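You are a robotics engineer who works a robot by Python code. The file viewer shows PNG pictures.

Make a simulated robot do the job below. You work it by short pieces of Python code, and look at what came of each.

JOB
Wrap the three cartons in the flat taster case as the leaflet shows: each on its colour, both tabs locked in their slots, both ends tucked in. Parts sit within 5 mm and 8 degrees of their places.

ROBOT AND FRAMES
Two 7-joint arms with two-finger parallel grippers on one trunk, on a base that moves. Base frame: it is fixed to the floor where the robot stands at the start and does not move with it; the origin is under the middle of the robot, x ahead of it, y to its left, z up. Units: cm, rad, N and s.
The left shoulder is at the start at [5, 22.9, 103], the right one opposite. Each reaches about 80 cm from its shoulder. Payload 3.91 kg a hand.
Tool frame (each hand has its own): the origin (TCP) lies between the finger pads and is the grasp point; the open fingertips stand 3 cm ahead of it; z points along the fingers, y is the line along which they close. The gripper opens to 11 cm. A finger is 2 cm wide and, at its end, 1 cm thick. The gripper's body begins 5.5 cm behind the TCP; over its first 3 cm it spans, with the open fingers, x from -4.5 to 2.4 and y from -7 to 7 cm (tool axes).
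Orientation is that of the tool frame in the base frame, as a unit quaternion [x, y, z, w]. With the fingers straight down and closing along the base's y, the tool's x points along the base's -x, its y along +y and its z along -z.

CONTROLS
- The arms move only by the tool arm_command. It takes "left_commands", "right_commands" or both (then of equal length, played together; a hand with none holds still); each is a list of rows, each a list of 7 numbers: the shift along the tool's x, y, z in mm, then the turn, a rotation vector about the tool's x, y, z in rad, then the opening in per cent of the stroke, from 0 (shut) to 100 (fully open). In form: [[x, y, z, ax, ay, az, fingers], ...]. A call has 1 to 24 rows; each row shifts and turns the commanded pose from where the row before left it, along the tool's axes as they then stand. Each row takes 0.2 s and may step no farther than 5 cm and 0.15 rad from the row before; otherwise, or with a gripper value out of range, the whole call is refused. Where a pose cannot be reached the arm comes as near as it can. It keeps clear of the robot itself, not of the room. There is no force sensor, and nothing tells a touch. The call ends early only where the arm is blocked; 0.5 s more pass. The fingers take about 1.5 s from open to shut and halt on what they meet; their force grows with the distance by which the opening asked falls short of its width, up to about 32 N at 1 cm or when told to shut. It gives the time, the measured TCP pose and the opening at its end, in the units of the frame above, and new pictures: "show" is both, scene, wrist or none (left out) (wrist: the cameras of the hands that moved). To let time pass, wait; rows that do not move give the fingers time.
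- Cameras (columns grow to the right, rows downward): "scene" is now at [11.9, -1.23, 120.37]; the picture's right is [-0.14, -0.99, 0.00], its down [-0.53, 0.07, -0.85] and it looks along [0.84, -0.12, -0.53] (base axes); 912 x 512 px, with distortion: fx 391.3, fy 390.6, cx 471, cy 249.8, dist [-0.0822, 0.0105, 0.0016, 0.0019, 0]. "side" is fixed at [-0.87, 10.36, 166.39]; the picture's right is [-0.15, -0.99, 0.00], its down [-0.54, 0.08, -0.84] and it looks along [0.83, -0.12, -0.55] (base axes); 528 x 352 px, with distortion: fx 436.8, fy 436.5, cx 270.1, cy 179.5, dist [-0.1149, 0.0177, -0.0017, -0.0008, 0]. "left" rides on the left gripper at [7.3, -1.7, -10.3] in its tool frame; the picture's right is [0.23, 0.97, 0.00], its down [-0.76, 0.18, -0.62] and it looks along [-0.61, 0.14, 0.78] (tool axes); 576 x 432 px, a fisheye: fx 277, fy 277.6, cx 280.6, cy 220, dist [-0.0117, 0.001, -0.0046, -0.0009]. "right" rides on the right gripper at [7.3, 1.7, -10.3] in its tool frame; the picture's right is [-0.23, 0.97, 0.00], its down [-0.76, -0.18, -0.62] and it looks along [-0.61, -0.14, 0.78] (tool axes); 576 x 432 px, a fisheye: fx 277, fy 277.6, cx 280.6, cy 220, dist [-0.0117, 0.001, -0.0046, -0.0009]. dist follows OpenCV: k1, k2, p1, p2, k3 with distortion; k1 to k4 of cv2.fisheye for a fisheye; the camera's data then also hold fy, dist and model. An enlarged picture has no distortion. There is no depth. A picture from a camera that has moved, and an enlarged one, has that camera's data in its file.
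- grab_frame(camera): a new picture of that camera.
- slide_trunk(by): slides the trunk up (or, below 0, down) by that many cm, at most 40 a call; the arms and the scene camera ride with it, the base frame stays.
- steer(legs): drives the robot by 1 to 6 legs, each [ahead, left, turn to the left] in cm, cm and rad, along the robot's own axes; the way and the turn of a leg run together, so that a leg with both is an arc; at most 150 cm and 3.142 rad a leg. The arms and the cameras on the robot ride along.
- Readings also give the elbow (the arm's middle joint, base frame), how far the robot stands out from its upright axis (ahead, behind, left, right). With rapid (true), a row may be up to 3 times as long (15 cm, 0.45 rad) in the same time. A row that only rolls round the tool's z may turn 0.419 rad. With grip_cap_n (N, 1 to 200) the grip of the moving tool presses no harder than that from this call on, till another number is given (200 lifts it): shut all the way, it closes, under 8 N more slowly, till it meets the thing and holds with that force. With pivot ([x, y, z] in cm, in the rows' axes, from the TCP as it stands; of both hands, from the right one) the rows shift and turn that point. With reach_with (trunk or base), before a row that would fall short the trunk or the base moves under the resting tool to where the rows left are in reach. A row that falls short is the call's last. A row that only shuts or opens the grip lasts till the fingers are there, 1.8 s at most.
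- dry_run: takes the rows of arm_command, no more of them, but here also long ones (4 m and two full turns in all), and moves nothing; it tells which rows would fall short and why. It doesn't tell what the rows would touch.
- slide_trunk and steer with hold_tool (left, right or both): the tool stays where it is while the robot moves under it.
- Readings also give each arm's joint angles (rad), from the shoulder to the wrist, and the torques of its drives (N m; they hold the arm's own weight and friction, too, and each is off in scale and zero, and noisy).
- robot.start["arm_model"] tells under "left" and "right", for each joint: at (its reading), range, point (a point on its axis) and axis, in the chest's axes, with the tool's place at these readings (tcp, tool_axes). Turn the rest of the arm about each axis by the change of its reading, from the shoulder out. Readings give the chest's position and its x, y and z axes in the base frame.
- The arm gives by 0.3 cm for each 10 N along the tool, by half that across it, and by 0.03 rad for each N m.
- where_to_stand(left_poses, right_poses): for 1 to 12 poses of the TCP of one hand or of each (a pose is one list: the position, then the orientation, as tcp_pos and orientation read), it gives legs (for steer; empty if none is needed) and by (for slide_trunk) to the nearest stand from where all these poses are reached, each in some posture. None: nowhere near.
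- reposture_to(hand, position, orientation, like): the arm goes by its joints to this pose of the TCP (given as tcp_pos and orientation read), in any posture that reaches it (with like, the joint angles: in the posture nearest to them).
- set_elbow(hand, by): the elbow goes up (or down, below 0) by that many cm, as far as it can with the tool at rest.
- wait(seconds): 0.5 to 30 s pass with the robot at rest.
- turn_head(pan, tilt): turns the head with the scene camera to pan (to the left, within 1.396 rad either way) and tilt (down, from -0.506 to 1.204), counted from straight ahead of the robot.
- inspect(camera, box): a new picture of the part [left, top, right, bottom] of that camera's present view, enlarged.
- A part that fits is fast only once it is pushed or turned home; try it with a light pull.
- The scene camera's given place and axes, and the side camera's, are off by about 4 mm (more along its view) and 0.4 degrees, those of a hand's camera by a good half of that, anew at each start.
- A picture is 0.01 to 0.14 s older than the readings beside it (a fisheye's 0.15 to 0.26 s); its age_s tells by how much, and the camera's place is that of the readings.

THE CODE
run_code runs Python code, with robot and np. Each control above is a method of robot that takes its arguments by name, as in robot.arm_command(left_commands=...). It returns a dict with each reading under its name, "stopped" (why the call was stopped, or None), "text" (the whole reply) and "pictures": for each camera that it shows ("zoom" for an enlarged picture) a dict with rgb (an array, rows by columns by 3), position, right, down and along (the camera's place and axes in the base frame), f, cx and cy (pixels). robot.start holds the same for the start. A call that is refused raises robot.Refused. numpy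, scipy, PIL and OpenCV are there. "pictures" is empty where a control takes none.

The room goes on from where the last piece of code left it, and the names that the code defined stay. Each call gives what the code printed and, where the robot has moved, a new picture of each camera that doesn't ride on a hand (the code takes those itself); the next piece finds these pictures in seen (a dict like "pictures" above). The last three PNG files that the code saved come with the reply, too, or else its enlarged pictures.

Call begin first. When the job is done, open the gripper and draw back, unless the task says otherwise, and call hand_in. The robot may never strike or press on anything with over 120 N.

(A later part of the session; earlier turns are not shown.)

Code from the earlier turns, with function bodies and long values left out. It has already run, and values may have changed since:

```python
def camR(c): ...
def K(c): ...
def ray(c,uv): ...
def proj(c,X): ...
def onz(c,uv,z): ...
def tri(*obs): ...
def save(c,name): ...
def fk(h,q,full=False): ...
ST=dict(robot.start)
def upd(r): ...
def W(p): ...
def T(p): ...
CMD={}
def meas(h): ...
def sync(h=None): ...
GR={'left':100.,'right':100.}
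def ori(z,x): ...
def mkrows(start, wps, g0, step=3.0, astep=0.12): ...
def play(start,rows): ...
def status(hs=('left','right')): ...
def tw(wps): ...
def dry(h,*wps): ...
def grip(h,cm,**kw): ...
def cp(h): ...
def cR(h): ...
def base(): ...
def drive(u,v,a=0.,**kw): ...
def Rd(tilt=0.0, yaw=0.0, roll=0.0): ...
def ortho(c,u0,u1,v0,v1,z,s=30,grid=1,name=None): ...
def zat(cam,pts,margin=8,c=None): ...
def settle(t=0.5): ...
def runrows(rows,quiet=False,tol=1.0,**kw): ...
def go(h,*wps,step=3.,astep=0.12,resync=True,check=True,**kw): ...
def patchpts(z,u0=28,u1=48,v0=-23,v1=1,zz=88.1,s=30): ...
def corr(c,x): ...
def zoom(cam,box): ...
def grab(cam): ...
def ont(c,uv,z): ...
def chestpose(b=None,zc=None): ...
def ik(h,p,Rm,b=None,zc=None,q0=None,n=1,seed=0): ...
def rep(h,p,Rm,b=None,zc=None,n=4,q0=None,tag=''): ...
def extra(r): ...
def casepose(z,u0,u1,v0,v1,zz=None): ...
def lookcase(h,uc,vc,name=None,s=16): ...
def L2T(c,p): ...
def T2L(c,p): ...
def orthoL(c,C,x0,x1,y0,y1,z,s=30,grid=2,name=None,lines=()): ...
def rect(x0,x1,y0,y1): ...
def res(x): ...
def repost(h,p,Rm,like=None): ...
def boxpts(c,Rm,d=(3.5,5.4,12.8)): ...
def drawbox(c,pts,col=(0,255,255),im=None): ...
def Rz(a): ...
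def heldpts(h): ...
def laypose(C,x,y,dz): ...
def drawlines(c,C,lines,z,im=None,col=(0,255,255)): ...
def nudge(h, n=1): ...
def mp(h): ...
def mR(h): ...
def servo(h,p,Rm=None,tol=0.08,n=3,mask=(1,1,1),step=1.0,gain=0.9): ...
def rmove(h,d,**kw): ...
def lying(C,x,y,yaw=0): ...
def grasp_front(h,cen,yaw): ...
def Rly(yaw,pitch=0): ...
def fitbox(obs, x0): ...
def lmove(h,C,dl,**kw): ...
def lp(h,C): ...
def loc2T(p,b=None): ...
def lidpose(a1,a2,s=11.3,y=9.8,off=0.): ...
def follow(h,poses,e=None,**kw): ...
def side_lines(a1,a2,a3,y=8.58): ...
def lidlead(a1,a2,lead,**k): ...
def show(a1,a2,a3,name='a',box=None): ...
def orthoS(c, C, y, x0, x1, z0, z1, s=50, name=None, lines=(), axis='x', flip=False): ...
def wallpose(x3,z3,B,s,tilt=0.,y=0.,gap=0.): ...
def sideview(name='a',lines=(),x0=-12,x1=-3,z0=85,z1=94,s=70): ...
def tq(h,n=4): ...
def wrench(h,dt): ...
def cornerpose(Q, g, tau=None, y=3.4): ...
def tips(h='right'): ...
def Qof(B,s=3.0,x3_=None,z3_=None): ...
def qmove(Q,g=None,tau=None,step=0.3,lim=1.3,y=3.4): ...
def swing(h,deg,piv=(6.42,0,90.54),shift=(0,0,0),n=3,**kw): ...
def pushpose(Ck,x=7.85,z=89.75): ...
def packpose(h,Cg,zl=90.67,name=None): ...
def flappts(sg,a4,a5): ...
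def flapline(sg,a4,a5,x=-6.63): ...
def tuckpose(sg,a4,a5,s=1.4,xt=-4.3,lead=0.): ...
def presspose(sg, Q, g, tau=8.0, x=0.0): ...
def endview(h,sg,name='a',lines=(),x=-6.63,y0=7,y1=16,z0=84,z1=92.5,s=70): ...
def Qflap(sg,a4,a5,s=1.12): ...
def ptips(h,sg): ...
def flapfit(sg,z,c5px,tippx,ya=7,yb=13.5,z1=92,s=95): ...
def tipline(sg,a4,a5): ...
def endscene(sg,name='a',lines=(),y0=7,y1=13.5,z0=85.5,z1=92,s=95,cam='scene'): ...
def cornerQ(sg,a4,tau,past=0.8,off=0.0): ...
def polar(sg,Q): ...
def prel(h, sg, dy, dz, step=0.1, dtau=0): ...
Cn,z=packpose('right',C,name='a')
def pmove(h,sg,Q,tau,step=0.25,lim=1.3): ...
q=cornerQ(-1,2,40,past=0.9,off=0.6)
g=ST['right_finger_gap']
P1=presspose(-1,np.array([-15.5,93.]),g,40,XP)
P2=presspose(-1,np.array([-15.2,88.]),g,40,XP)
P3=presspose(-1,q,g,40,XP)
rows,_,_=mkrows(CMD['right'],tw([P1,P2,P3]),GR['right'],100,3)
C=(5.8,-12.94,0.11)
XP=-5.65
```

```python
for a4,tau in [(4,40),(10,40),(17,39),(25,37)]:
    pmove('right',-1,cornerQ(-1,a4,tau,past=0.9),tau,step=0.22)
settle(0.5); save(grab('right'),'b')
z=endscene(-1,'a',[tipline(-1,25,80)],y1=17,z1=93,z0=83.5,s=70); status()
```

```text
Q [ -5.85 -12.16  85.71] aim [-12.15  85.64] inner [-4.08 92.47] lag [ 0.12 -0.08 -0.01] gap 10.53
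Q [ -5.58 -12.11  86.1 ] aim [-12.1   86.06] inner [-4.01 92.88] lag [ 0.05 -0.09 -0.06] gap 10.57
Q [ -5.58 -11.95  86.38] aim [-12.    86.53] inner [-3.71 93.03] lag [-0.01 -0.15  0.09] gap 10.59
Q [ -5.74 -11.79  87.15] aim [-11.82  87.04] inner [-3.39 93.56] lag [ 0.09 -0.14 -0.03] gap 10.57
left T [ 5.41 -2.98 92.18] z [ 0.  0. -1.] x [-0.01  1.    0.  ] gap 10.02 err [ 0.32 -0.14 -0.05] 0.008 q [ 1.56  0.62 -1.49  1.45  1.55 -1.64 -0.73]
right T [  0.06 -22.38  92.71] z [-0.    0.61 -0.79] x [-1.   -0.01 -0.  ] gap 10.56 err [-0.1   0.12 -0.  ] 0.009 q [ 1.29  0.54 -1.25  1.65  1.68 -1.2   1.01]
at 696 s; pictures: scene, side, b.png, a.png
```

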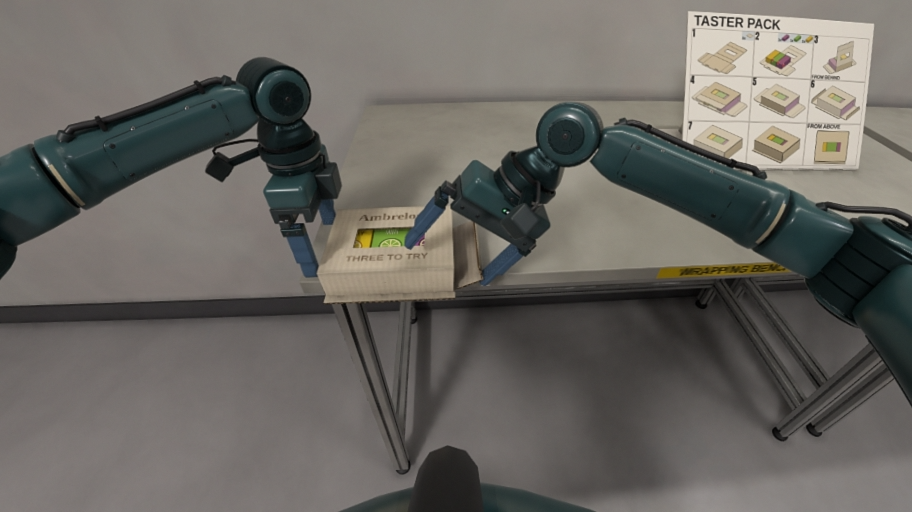

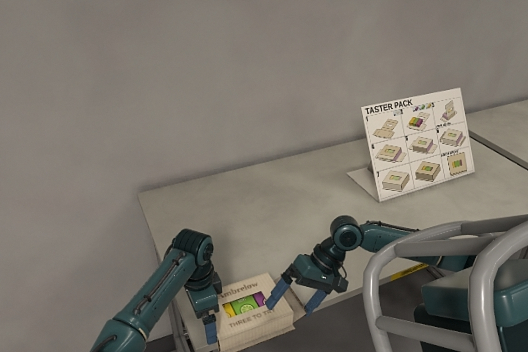

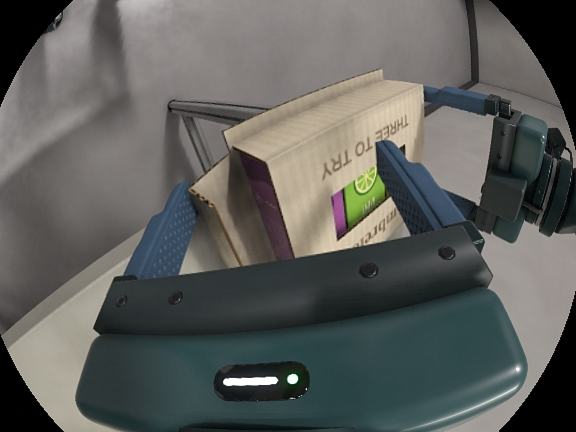

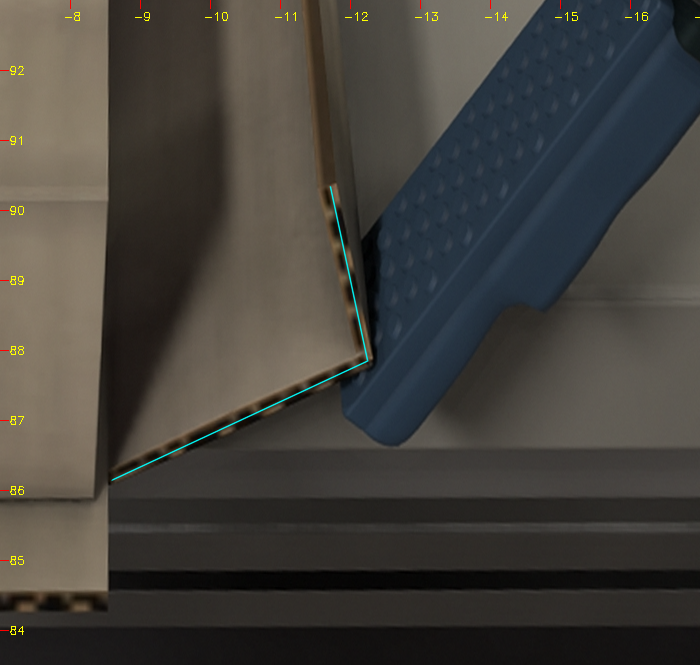

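```python
for a4,tau in [(32,33),(39,29),(46,25),(52,22),(57,19),(61,17)]:
    pmove('right',-1,cornerQ(-1,a4,tau,past=0.85),tau,step=0.22)
settle(0.5); save(grab('right'),'b')
z=endscene(-1,'a',[tipline(-1,62,80)],y1=15,z1=93,z0=84.5,s=80); status()
```

```text
Q [ -5.65 -11.86  87.52] aim [-11.67  87.49] inner [-3.01 93.27] lag [ 0.09  0.07 -0.03] gap 10.56
Q [ -5.57 -11.67  87.94] aim [-11.44  87.86] inner [-2.39 93.01] lag [-0.01  0.26 -0.09] gap 10.57
Q [ -5.61 -10.91  88.27] aim [-11.17  88.21] inner [-1.31 92.68] lag [-0.03 -0.02 -0.13] gap 10.57
Q [ -5.67 -10.71  88.49] aim [-10.89  88.48] inner [-0.94 92.43] lag [ 0.01 -0.19 -0.13] gap 10.54
Q [ -5.7  -10.72  88.37] aim [-10.65  88.67] inner [-0.76 91.8 ] lag [ 0.08 -0.11  0.17] gap 10.54
Q [ -5.55 -10.48  89.  ] aim [-10.44  88.81] inner [-0.38 92.11] lag [-0.03 -0.08 -0.03] gap 10.57
left T [ 5.42 -2.98 92.21] z [-0.  0. -1.] x [-0.  1.  0.] gap 10.02 err [ 0.33 -0.13 -0.02] 0.003 q [ 1.56  0.62 -1.49  1.45  1.55 -1.64 -0.73]
right T [  0.27 -19.27  93.42] z [ 0.    0.29 -0.96] x [-1. -0. -0.] gap 10.57 err [0.02 0.07 0.03] 0.002 q [ 1.48  0.3  -1.38  1.5   1.58 -1.45  1.19]
at 702 s; pictures: scene, side, b.png, a.png
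```

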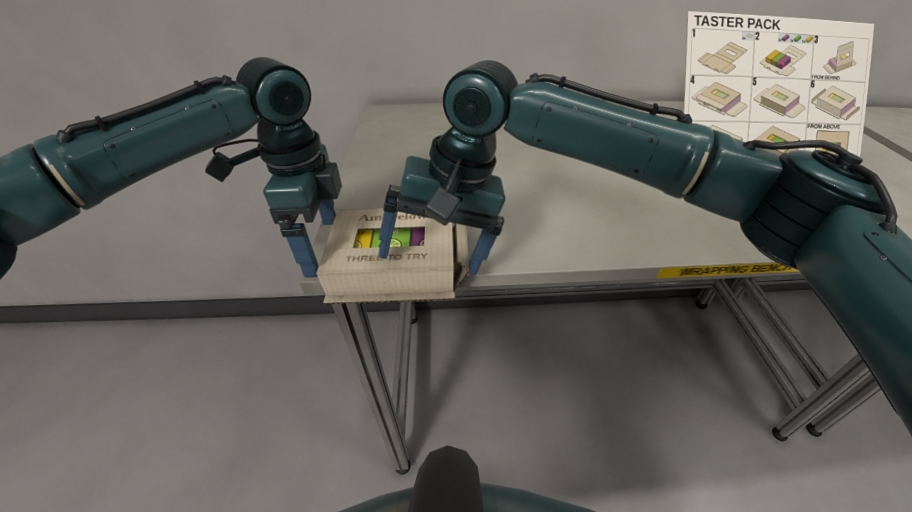

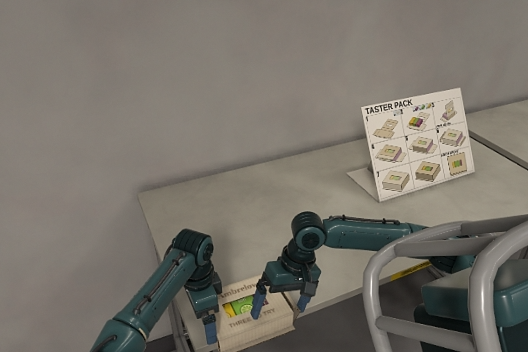

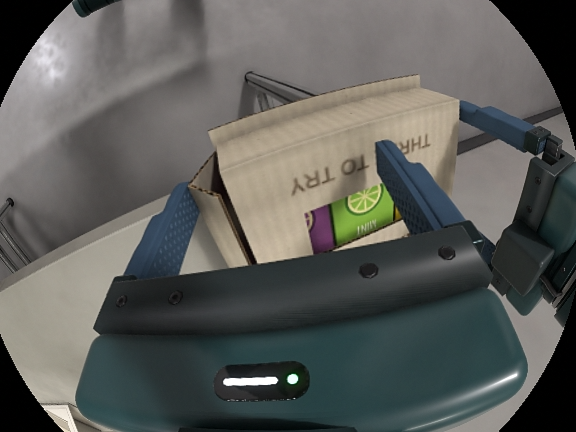

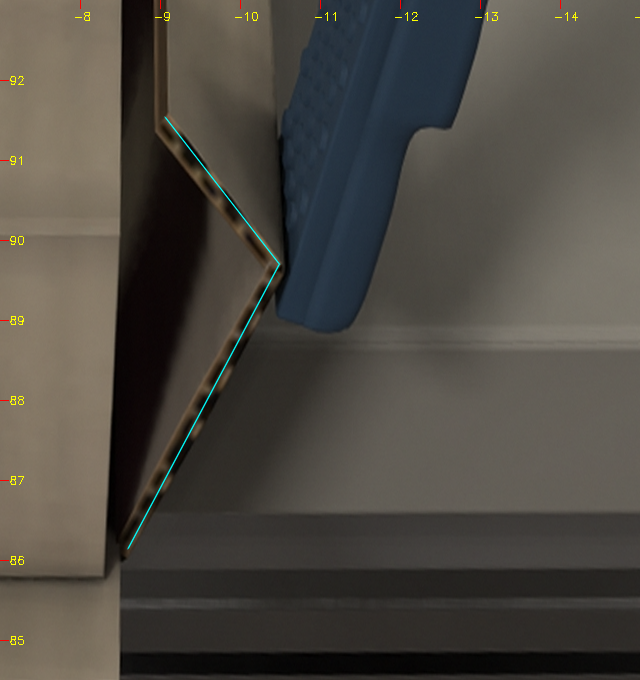

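```python
for a4,tau in [(54,17),(46,17),(38,17)]:
    pmove('right',-1,cornerQ(-1,a4,tau,past=0.85),tau,step=0.25)
pmove('right',-1,np.array([-12.5,88.3]),16,step=0.3)
pmove('right',-1,np.array([-12.6,90.0]),14,step=0.5)
grip('right',10.0,quiet=True)
XP=0.
pmove('right',-1,np.array([-12.5,90.0]),14,step=1.0)
settle(0.5); save(grab('right'),'b')
z=endscene(-1,'a',[tipline(-1,37,80)],y1=15,z1=96,z0=84.5,s=75); status()
```

```text
Q [ -5.72 -10.73  88.71] aim [-10.85  88.55] inner [-0.62 91.79] lag [ 0.05 -0.19 -0.19] gap 10.57
Q [ -5.79 -11.44  88.09] aim [-11.28  88.19] inner [-1.35 91.15] lag [ 0.17 -0.03 -0.08] gap 10.54
Q [ -5.37 -11.56  87.7 ] aim [-11.66  87.77] inner [-1.48 90.8 ] lag [-0.11 -0.13 -0.02] gap 10.55
Q [ -5.73 -12.61  88.46] aim [-12.5  88.3] inner [-2.47 91.39] lag [-0.02 -0.02 -0.19] gap 10.55
Q [ -5.71 -12.35  89.85] aim [-12.6  90. ] inner [-2.11 92.41] lag [ 0.03 -0.27 -0.05] gap 10.55
Q [  0.12 -12.74  90.03] aim [-12.5  90. ] inner [-2.98 92.47] lag [-0.07 -0.05 -0.1 ] gap 10.06
left T [ 5.38 -3.01 92.22] z [-0. -0. -1.] x [-0.  1. -0.] gap 10.0 err [ 0.29 -0.16 -0.01] 0.007 q [ 1.57  0.62 -1.5   1.45  1.56 -1.64 -0.73]
right T [  5.91 -21.52  94.12] z [ 0.    0.24 -0.97] x [-1. -0. -0.] gap 10.06 err [0.05 0.05 0.06] 0.001 q [ 1.54  0.24 -1.4   1.23  1.62 -1.5   0.98]
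at 710 s; pictures: scene, side, b.png, a.png
```

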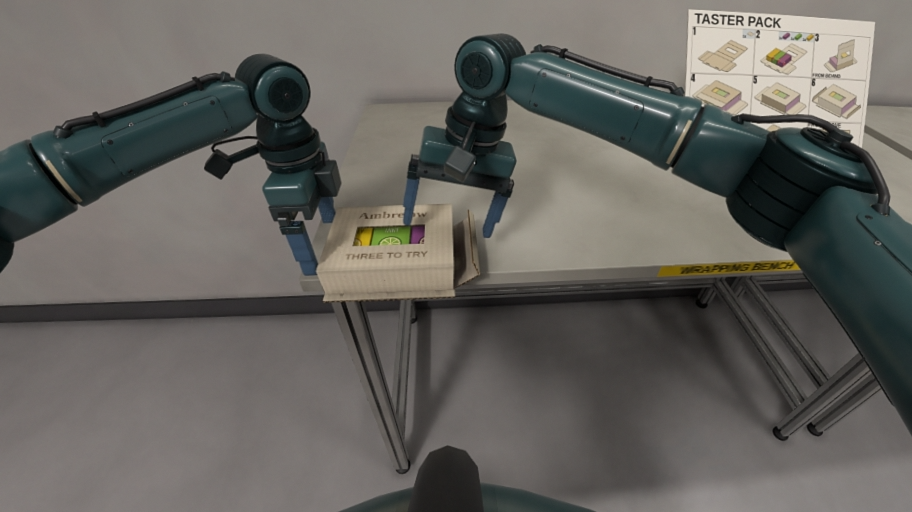

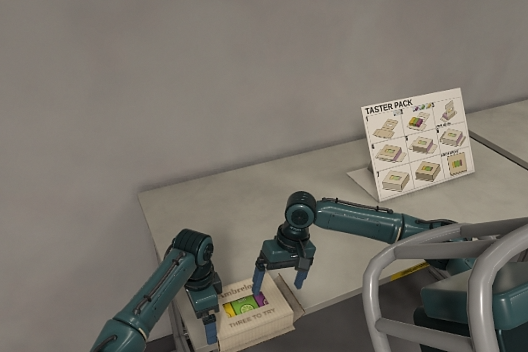

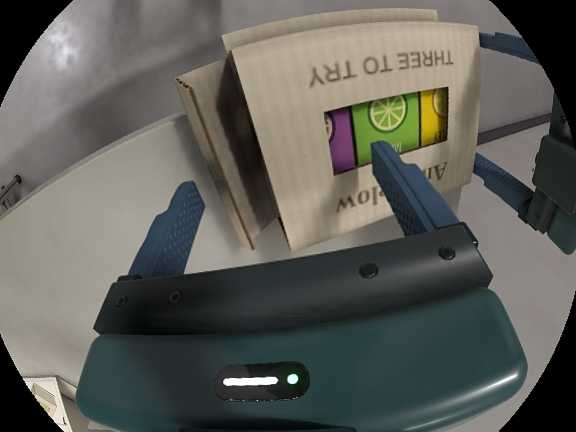

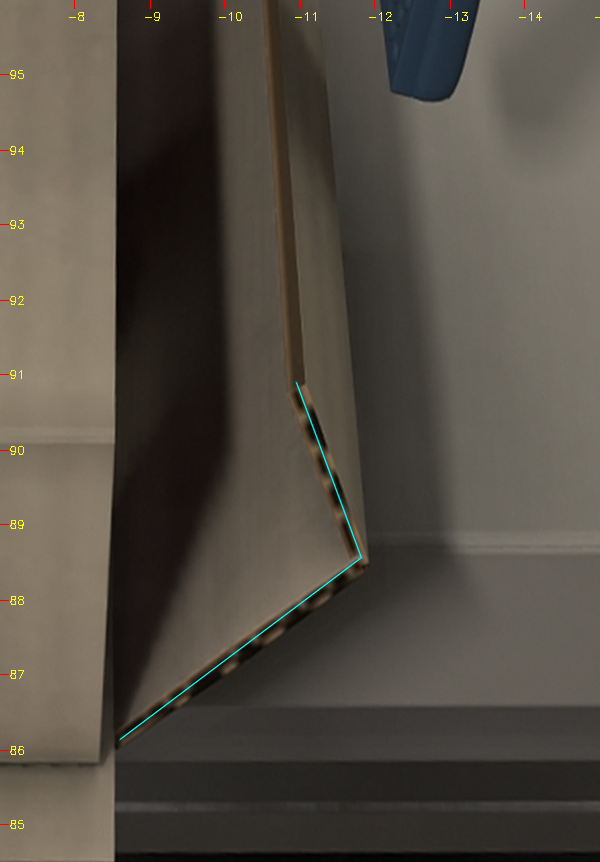

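```python
C=(5.7,-12.9,0.11)
q0=Qflap(-1,36.5,80,0.78); print(q0)
pmove('right',-1,q0+np.array([-0.4,0.2]),14,step=0.25)
pmove('right',-1,q0,14,step=0.15)
for a4,a5,s_ in [(41,85,0.8),(46,91,0.85),(50,96,0.9)]:
    pmove('right',-1,Qflap(-1,a4,a5,s_),12,step=0.15); print(polar(-1,ptips('right',-1)[0][1:]),polar(-1,Qflap(-1,a4,a5,s_)))
settle(0.5)
z=endscene(-1,'a',[tipline(-1,50,96)],y1=14,z1=97,z0=85.5,s=80)
save(grab('right'),'c'); status()
```

```text
[-11.6   89.29]
Q [ -0.11 -11.91  89.5 ] aim [-12.    89.49] inner [-2.15 91.96] lag [ 0.06 -0.14 -0.08] gap 10.06
Q [  0.21 -11.51  89.23] aim [-11.6   89.29] inner [-1.75 91.65] lag [-0.13 -0.24 -0.01] gap 10.06
Q [ -0.19 -11.39  89.62] aim [-11.27  89.5 ] inner [-1.55 91.74] lag [ 0.05 -0.11 -0.14] gap 10.06
[ 4.46 51.27] [ 4.3  51.54]
Q [  0.02 -10.85  89.73] aim [-10.86  89.71] inner [-1.02 91.83] lag [ 0.01 -0.11 -0.16] gap 10.05
[ 4.23 57.9 ] [ 4.23 57.63]
Q [  0.02 -10.63  89.88] aim [-10.51  89.83] inner [-0.8  91.95] lag [-0.03 -0.   -0.19] gap 10.05
[ 4.25 61.47] [ 4.16 62.61]
left T [ 5.35 -3.01 92.23] z [ 0.  0. -1.] x [-0.  1.  0.] gap 10.03 err [ 0.26 -0.16  0.  ] 0.006 q [ 1.57  0.62 -1.5   1.45  1.56 -1.64 -0.73]
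right T [  5.75 -19.21  93.86] z [ 0.    0.21 -0.98] x [-1.  0. -0.] gap 10.06 err [0.02 0.02 0.2 ] 0.005 q [ 1.55  0.15 -1.42  1.17  1.6  -1.52  1.01]
at 716 s; pictures: scene, side, a.png, c.png
```

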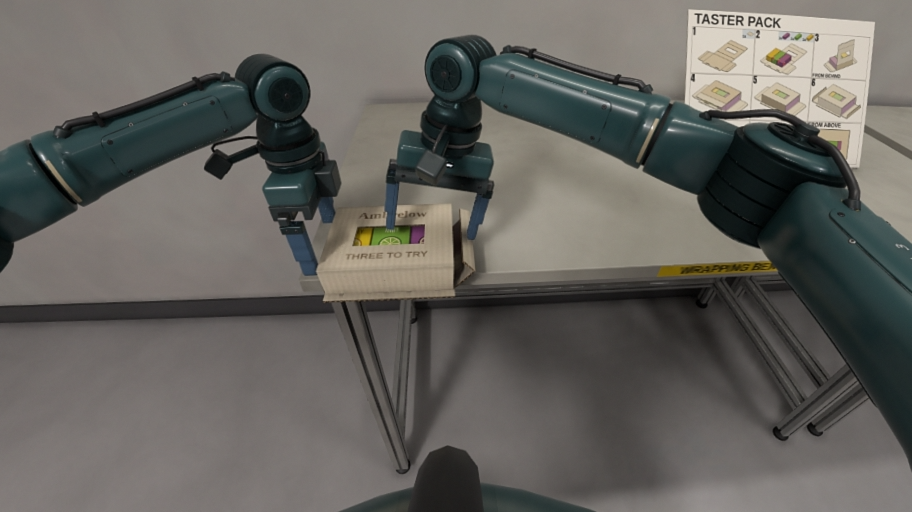

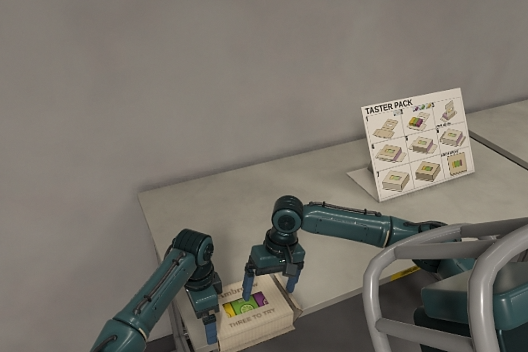

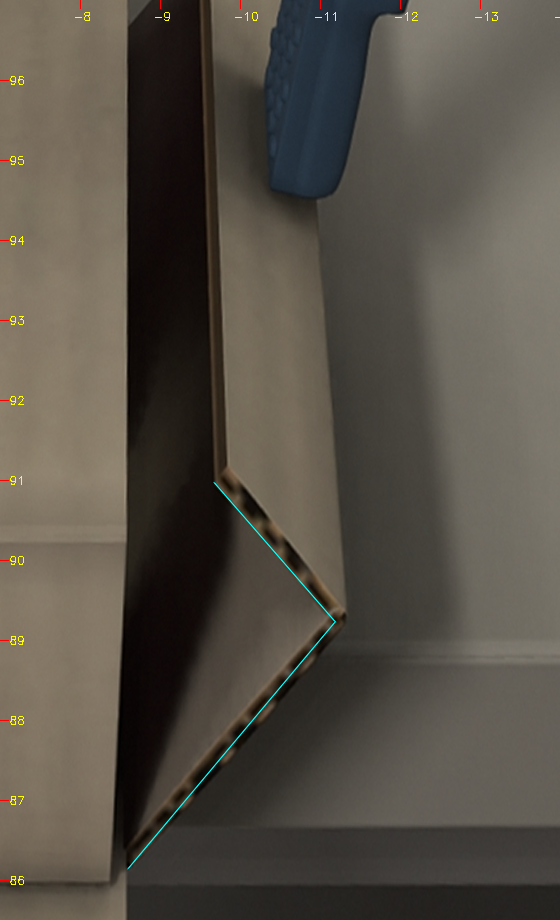

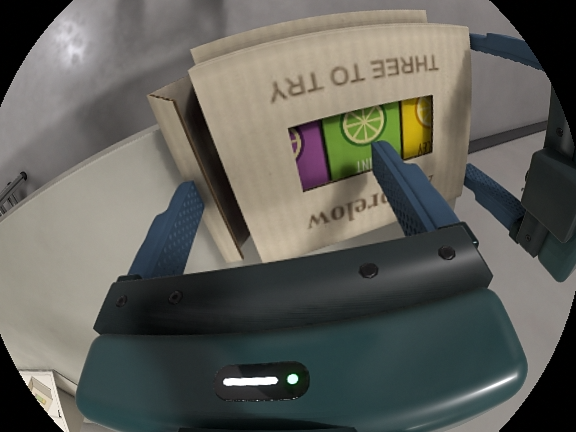

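```python
C=(5.78,-12.9,0.11)
prel('right',-1,0.35,0.07,dtau=-1.5)
prel('right',-1,0.3,0.02,dtau=-1.5)
z=endscene(-1,'a',[tipline(-1,58,103)],y1=14,z1=97,z0=85.5,s=80)
save(grab('right'),'c'); status()
```

```text
Q [ -0.   -10.22  89.87] [ 4.06 66.53] inner [-0.32 91.65] lag [-0.05 -0.09 -0.1 ] gap 10.06
Q [-0.03 -9.88 89.98] [ 4.04 71.59] inner [ 0.06 91.54] lag [-0.02 -0.12 -0.2 ] gap 10.06
left T [ 5.36 -3.   92.23] z [ 0.  0. -1.] x [-0.  1.  0.] gap 10.03 err [ 0.28 -0.15  0.  ] 0.006 q [ 1.57  0.62 -1.5   1.45  1.56 -1.64 -0.73]
right T [  5.74 -18.27  93.72] z [ 0.    0.15 -0.99] x [-1. -0. -0.] gap 10.06 err [0.02 0.12 0.2 ] 0.003 q [ 1.57  0.1  -1.44  1.11  1.59 -1.55  1.01]
at 719 s; pictures: scene, side, a.png, c.png
```

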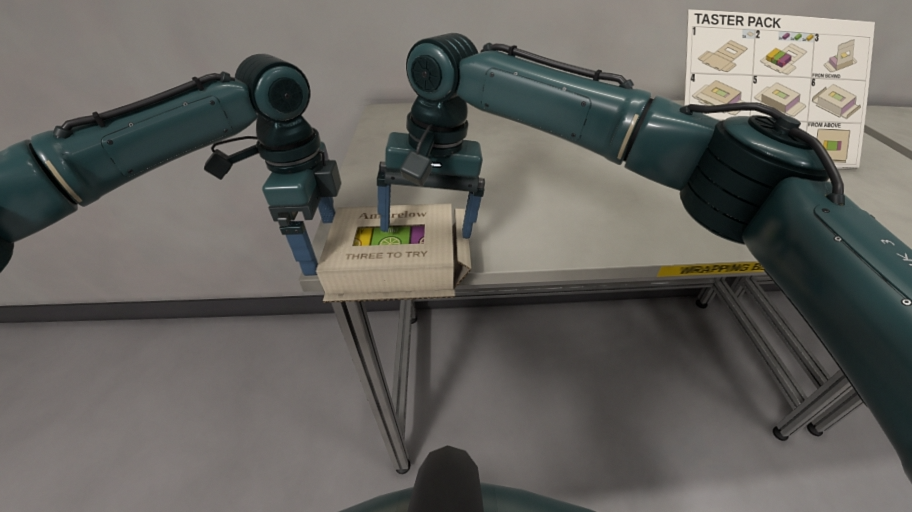

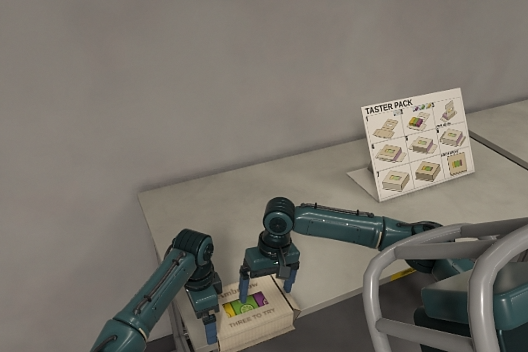

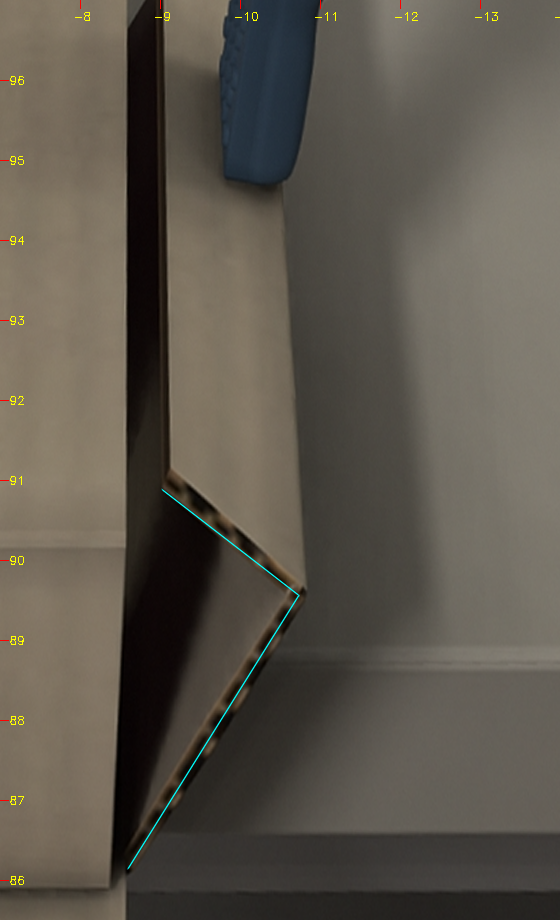

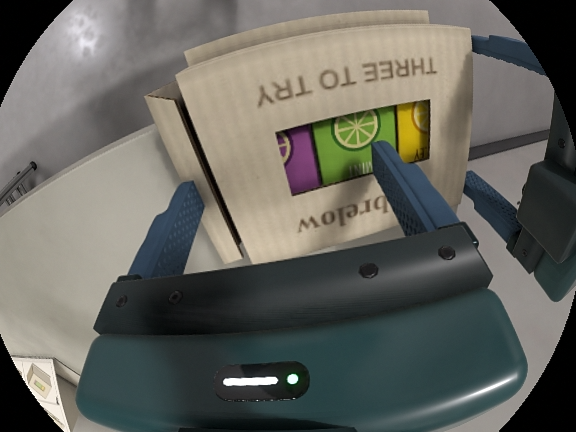

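```python
prel('right',-1,0.38,-0.02)
z=endscene(-1,'a',[tipline(-1,63,103)],y1=14,z1=97,z0=85.5,s=80)
save(grab('right'),'c')
```

```text
Q [-0.01 -9.52 89.97] [ 3.94 76.44] inner [ 0.42 91.48] lag [-0.04 -0.11 -0.19] gap 10.06
at 721 s; pictures: scene, side, a.png, c.png
```

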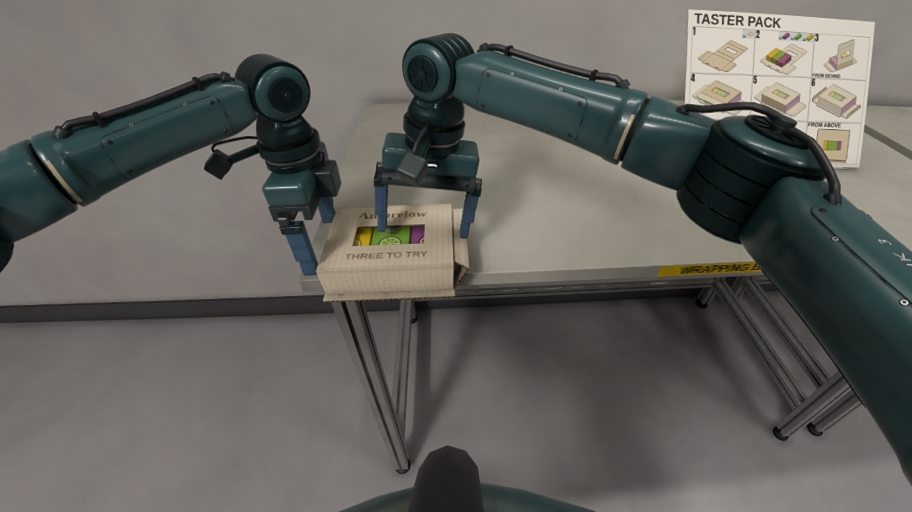

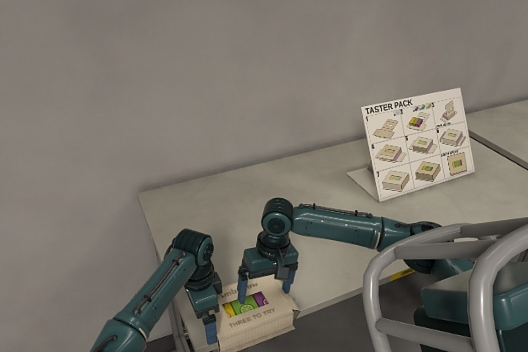

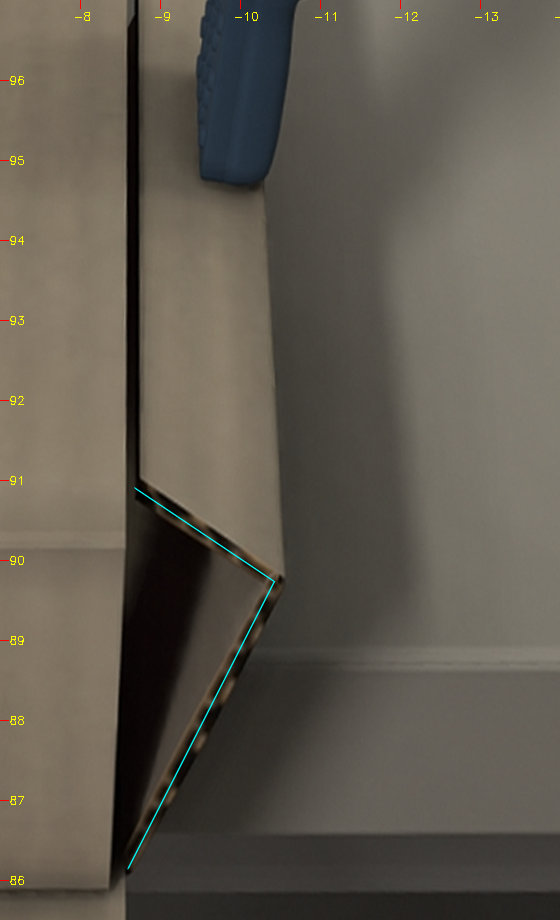

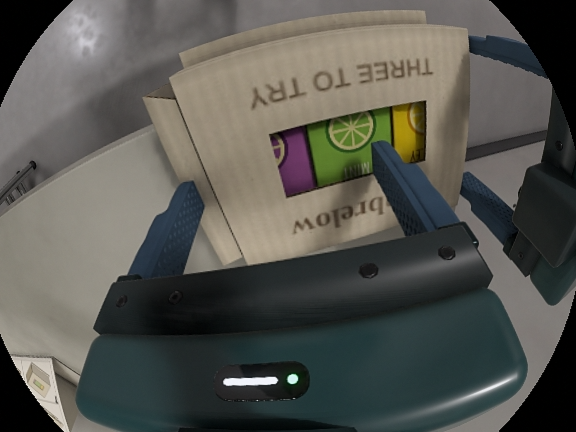

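```python
prel('right',-1,0.45,0.07)
z=endscene(-1,'a',[tipline(-1,69,104)],y1=14,z1=97,z0=85.5,s=80)
save(grab('right'),'c')
```

```text
Q [-0.04 -9.18 90.1 ] [ 4.   81.69] inner [ 0.77 91.61] lag [ 0.01 -0.01 -0.25] gap 10.06
at 723 s; pictures: scene, side, a.png, c.png
```

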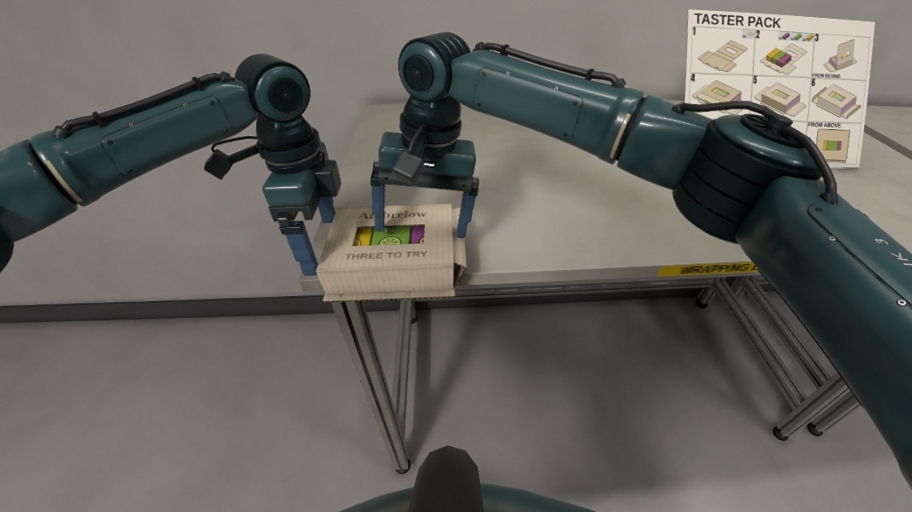

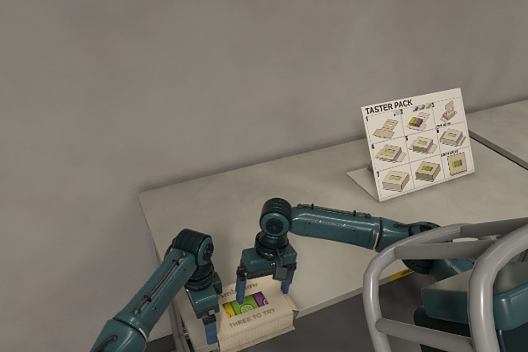

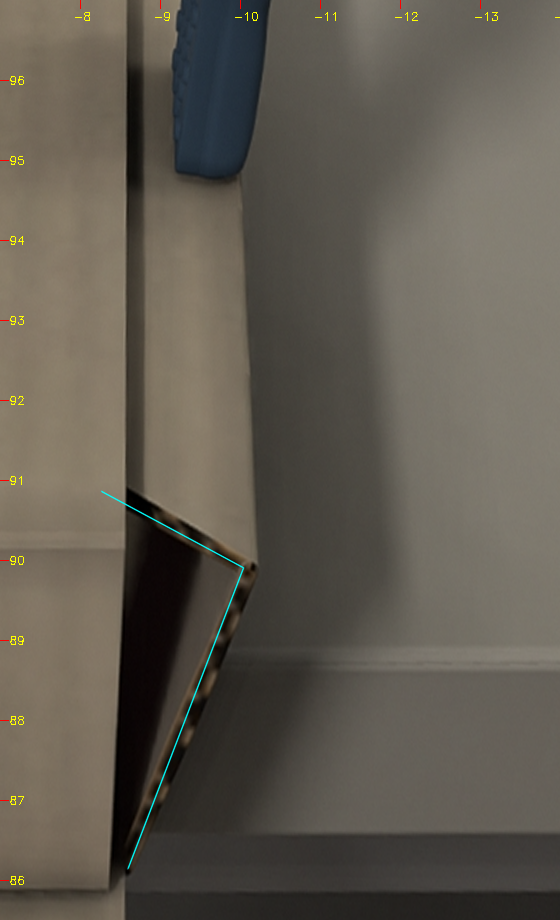

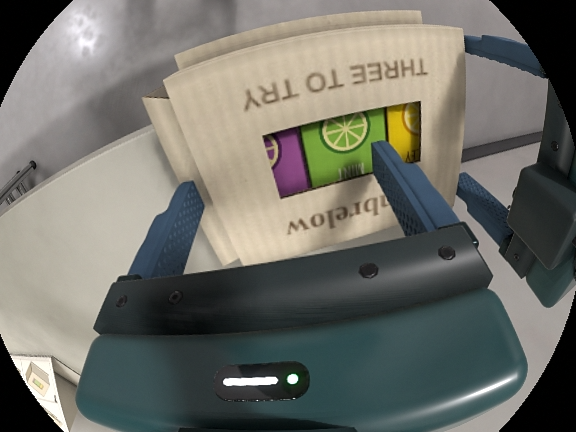

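```python
prel('right',-1,0.5,0.12)
z=endscene(-1,'a',[tipline(-1,75,102)],y1=14,z1=97,z0=85.5,s=80)
save(grab('right'),'c')
```

```text
Q [-0.  -8.7 90.3] [ 4.16 88.6 ] inner [ 1.26 91.81] lag [-0.04  0.01 -0.33] gap 10.08
at 725 s; pictures: scene, side, a.png, c.png
```

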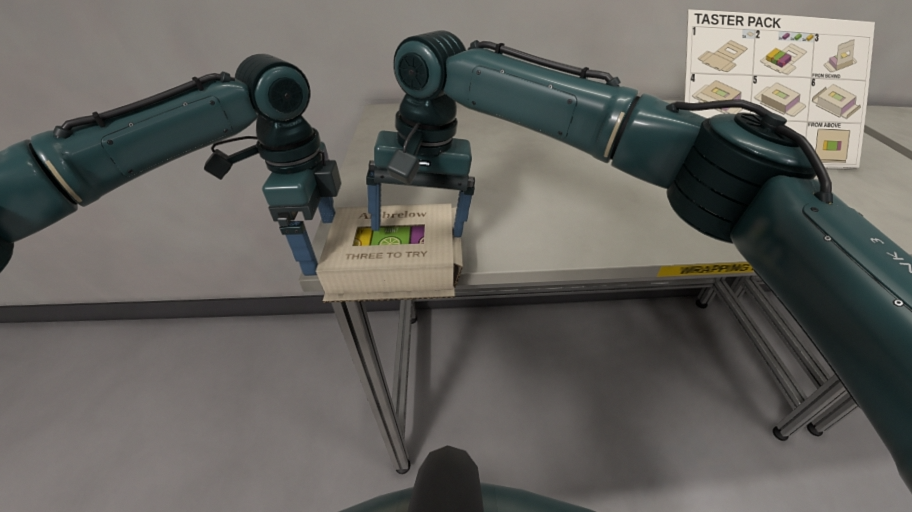

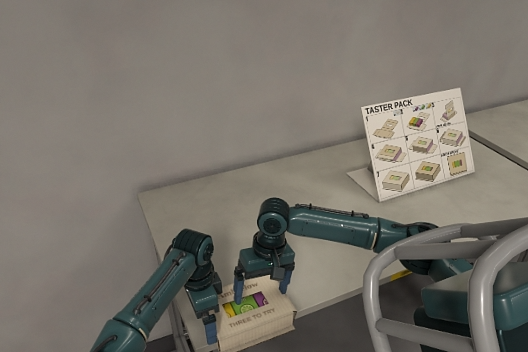

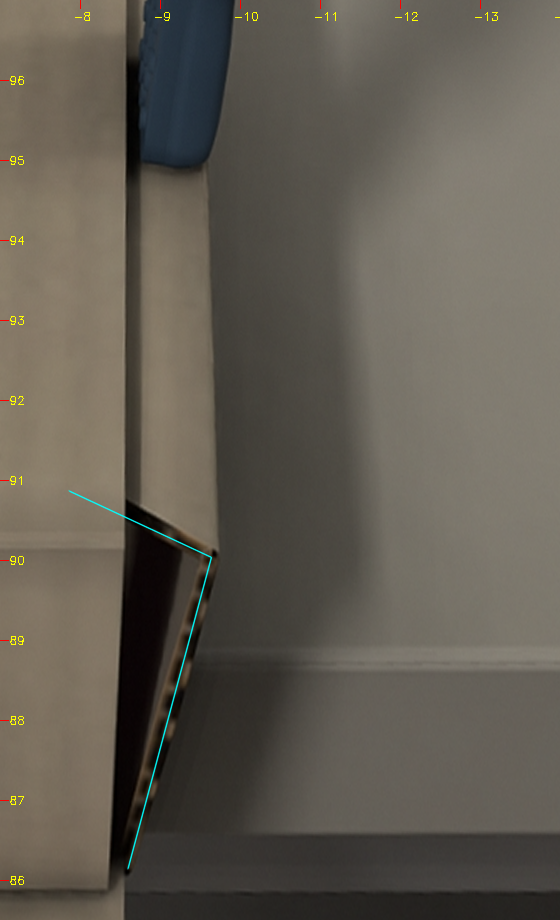

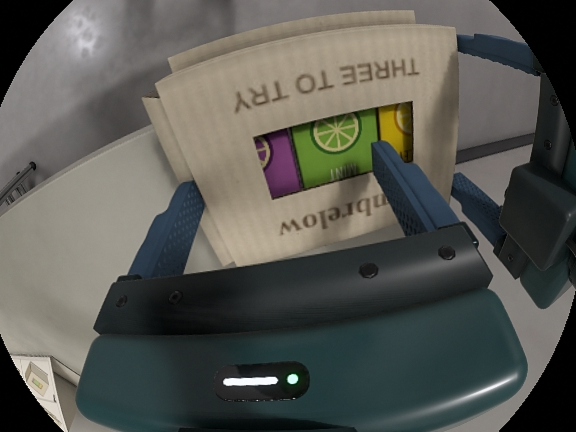

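```python
prel('right',-1,0.05,0.3,step=0.06)
prel('right',-1,-0.1,0.35,step=0.1)
prel('right',-1,-0.25,0.4,step=0.2)
z=endscene(-1,'a',[tipline(-1,75,102)],y1=14,z1=97,z0=84.5,s=75)
save(grab('right'),'c')
```

```text
Q [-0.1  -8.46 90.42] [ 4.28 91.91] inner [ 1.5 92. ] lag [ 0.03 -0.16 -0.18] gap 10.08
Q [-0.06 -8.5  90.53] [ 4.39 91.33] inner [ 1.4  92.15] lag [-0.   -0.18  0.04] gap 10.03
Q [ 0.17 -8.78 91.01] [ 4.88 87.88] inner [ 1.11 92.63] lag [-0.23 -0.14 -0.04] gap 10.02
at 730 s; pictures: scene, side, a.png, c.png
```

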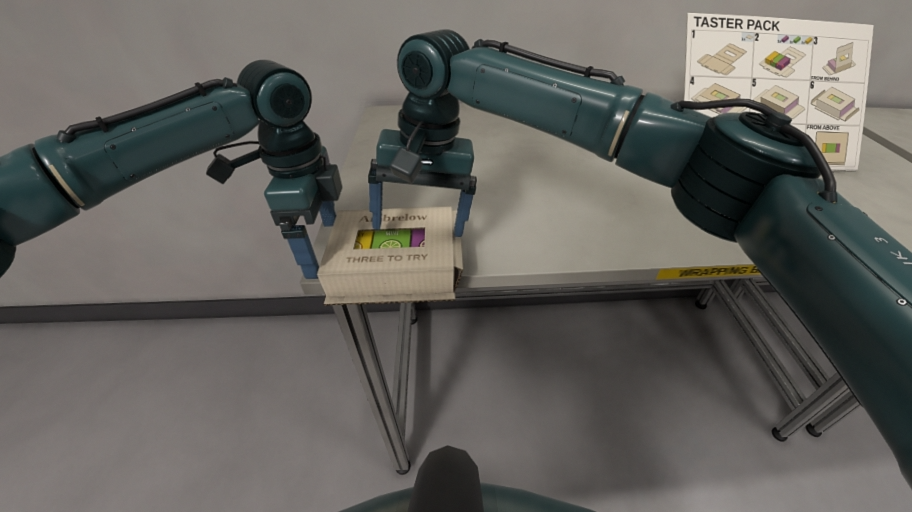

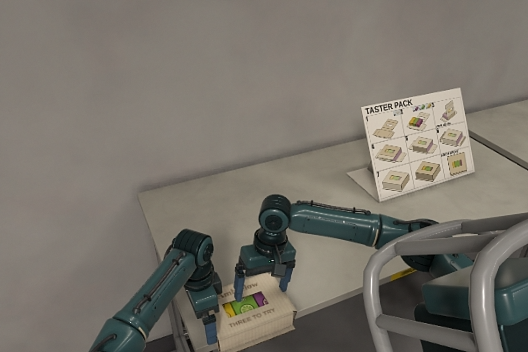

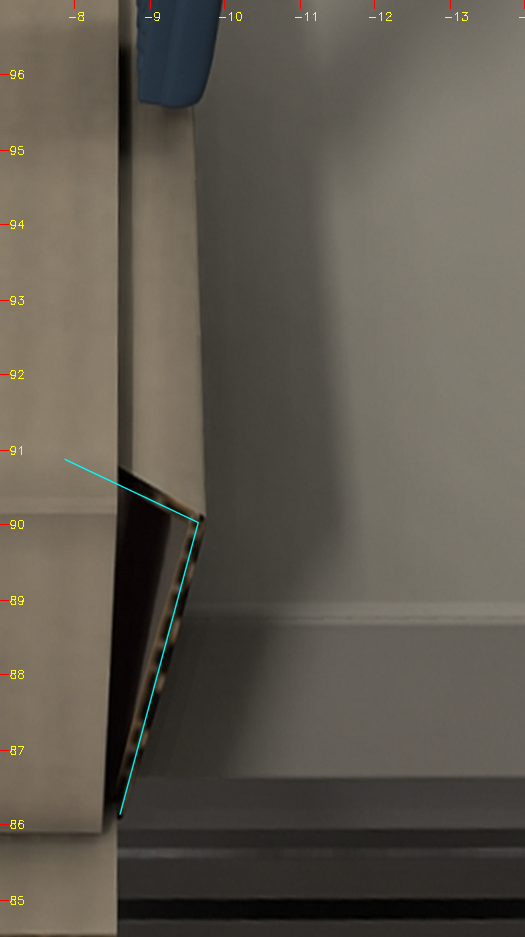

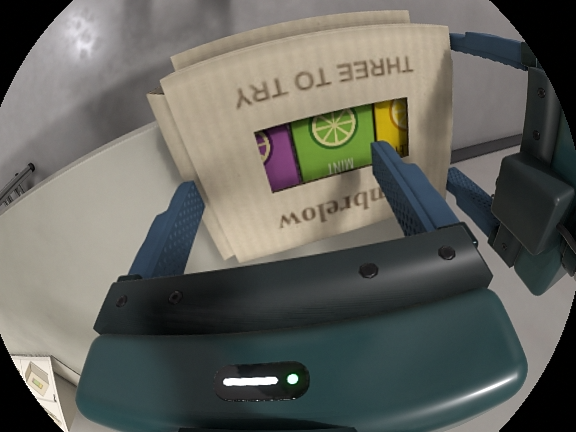

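```python
pmove('right',-1,np.array([-10.35,91.0]),12,step=0.4)
pmove('right',-1,np.array([-10.2,89.65]),11,step=0.4)
pmove('right',-1,np.array([-9.65,89.65]),10,step=0.2)
pmove('right',-1,np.array([-9.2,89.7]),10,step=0.12)
pmove('right',-1,np.array([-8.85,89.72]),10,step=0.1)
settle(0.5)
z=endscene(-1,'a',[tipline(-1,90,90)],y1=14,z1=97,z0=84.5,s=70)
zz=zat('scene',L2T(C,[[-9,11,85],[-9,-11,85],[-7,11,92],[-7,-11,92]])); save(zz,'b')
save(grab('right'),'c'); status()
```

```text
Q [ -0.18 -10.46  91.13] aim [-10.35  91.  ] inner [-0.65 93.22] lag [-0.01 -0.04 -0.17] gap 10.02
Q [  0.02 -10.02  89.5 ] aim [-10.2   89.65] inner [-0.2  91.46] lag [-0.01 -0.19 -0.04] gap 10.02
Q [ 0.06 -9.89 89.65] aim [-9.65 89.65] inner [ 0.03 91.41] lag [-0.07  0.02 -0.05] gap 10.07
Q [ 0.09 -9.1  89.76] aim [-9.2 89.7] inner [ 0.85 91.46] lag [-0.15 -0.11 -0.09] gap 10.1
Q [ 0.07 -8.81 89.86] aim [-8.85 89.72] inner [ 1.14 91.56] lag [-0.2  -0.17 -0.21] gap 10.09
left T [ 5.44 -3.02 92.16] z [ 0.  0. -1.] x [-0.  1.  0.] gap 10.03 err [ 0.35 -0.18 -0.07] 0.006 q [ 1.56  0.62 -1.51  1.45  1.56 -1.63 -0.73]
right T [  5.83 -17.24  93.67] z [ 0.01  0.17 -0.99] x [-1.   -0.   -0.01] gap 10.09 err [0.19 0.17 0.21] 0.008 q [ 1.55  0.08 -1.43  1.1   1.57 -1.54  1.01]
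at 736 s; pictures: scene, side, a.png, b.png, c.png
```

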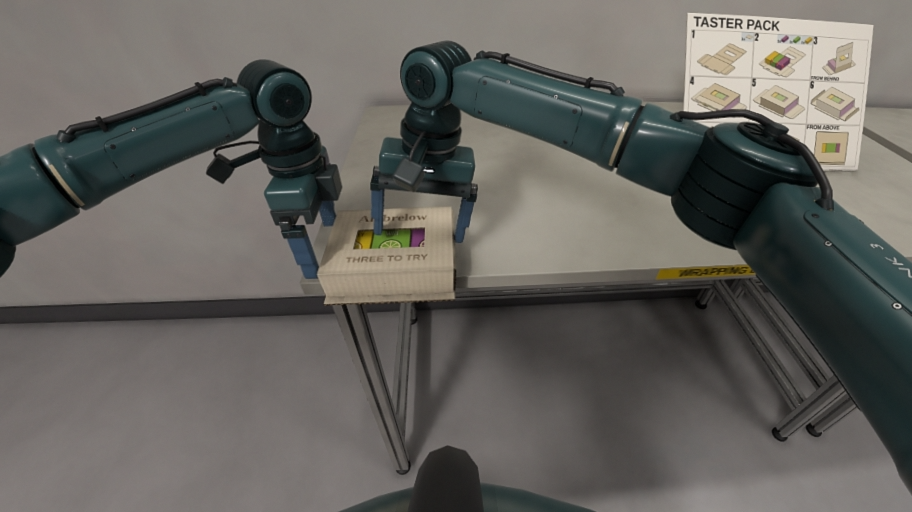

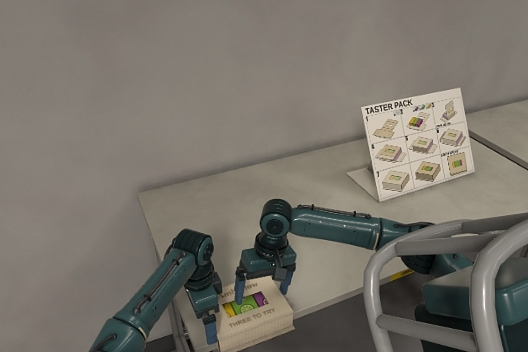

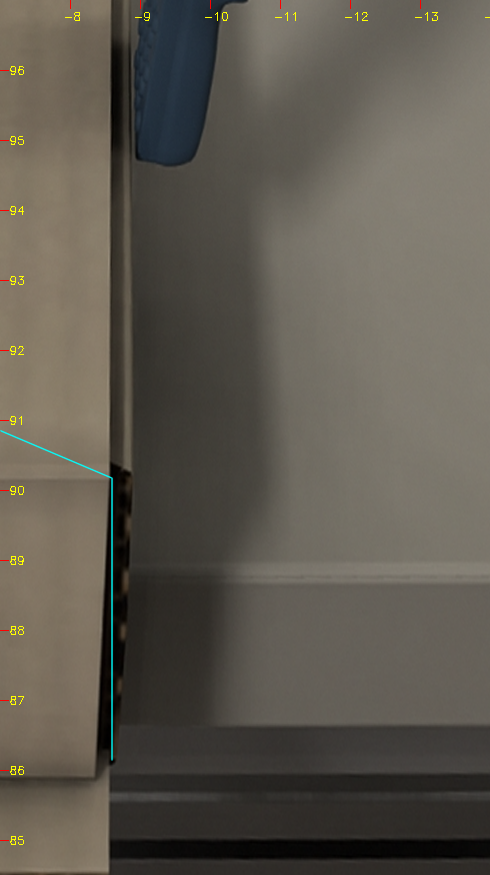

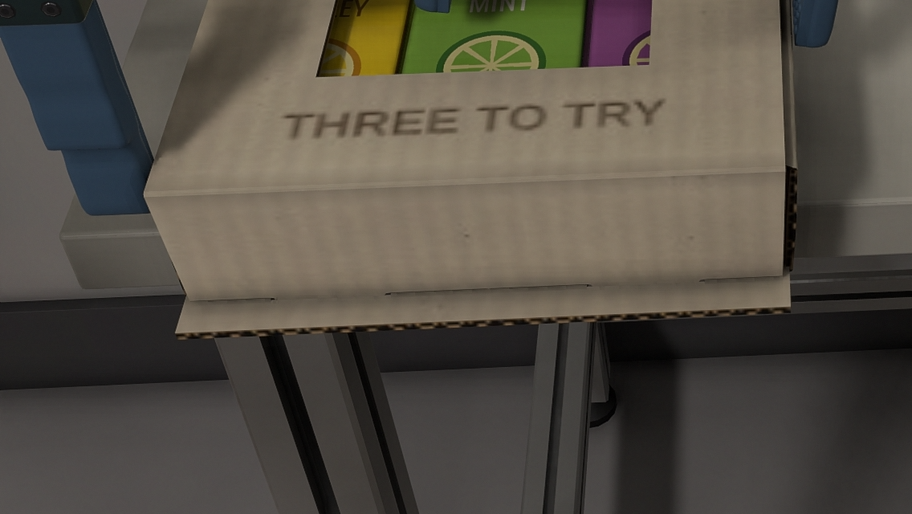

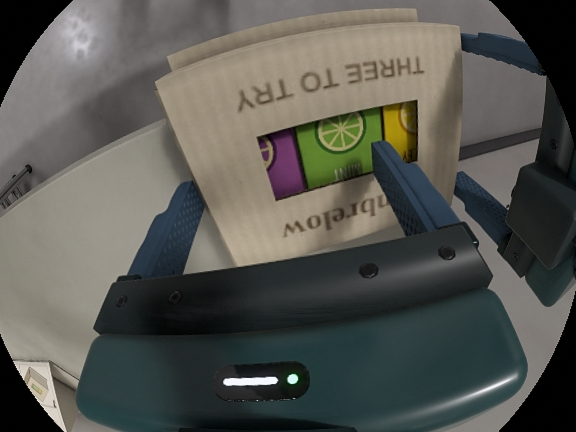

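```python
prel('right',-1,0.33,-0.08,step=0.08)
z=endscene(-1,'a',[tipline(-1,90,90)],y1=14,z1=97,z0=84.5,s=70)
prel('right',-1,-0.8,0.05,step=0.1)
prel('right',-1,-0.7,0.0,step=0.2)
z=endscene(-1,'b',[tipline(-1,90,90)],y1=14,z1=97,z0=84.5,s=70)
zz=zat('scene',L2T(C,[[-9,11,85],[-9,-11,85],[-7,11,92],[-7,-11,92]])); save(zz,'c'); status()
```

```text
Q [-0.04 -8.76 89.79] [ 3.66 87.56] inner [ 1.19 91.47] lag [-0.07  0.1  -0.21] gap 10.09
Q [-0.03 -9.23 89.66] [ 3.58 79.9 ] inner [ 0.63 91.45] lag [-0.11 -0.14 -0.08] gap 10.02
Q [-0.15 -9.9  89.69] [ 3.78 69.87] inner [-0.04 91.48] lag [ 0.   -0.17 -0.11] gap 10.02
left T [ 5.44 -3.02 92.15] z [ 0.  0. -1.] x [-0.  1.  0.] gap 10.03 err [ 0.35 -0.18 -0.08] 0.004 q [ 1.56  0.62 -1.51  1.45  1.56 -1.63 -0.73]
right T [  5.64 -18.41  93.54] z [ 0.    0.18 -0.98] x [-1. -0. -0.] gap 10.02 err [-0.01  0.17  0.11] 0.006 q [ 1.54  0.12 -1.42  1.15  1.57 -1.53  1.01]
at 742 s; pictures: scene, side, a.png, b.png, c.png
```

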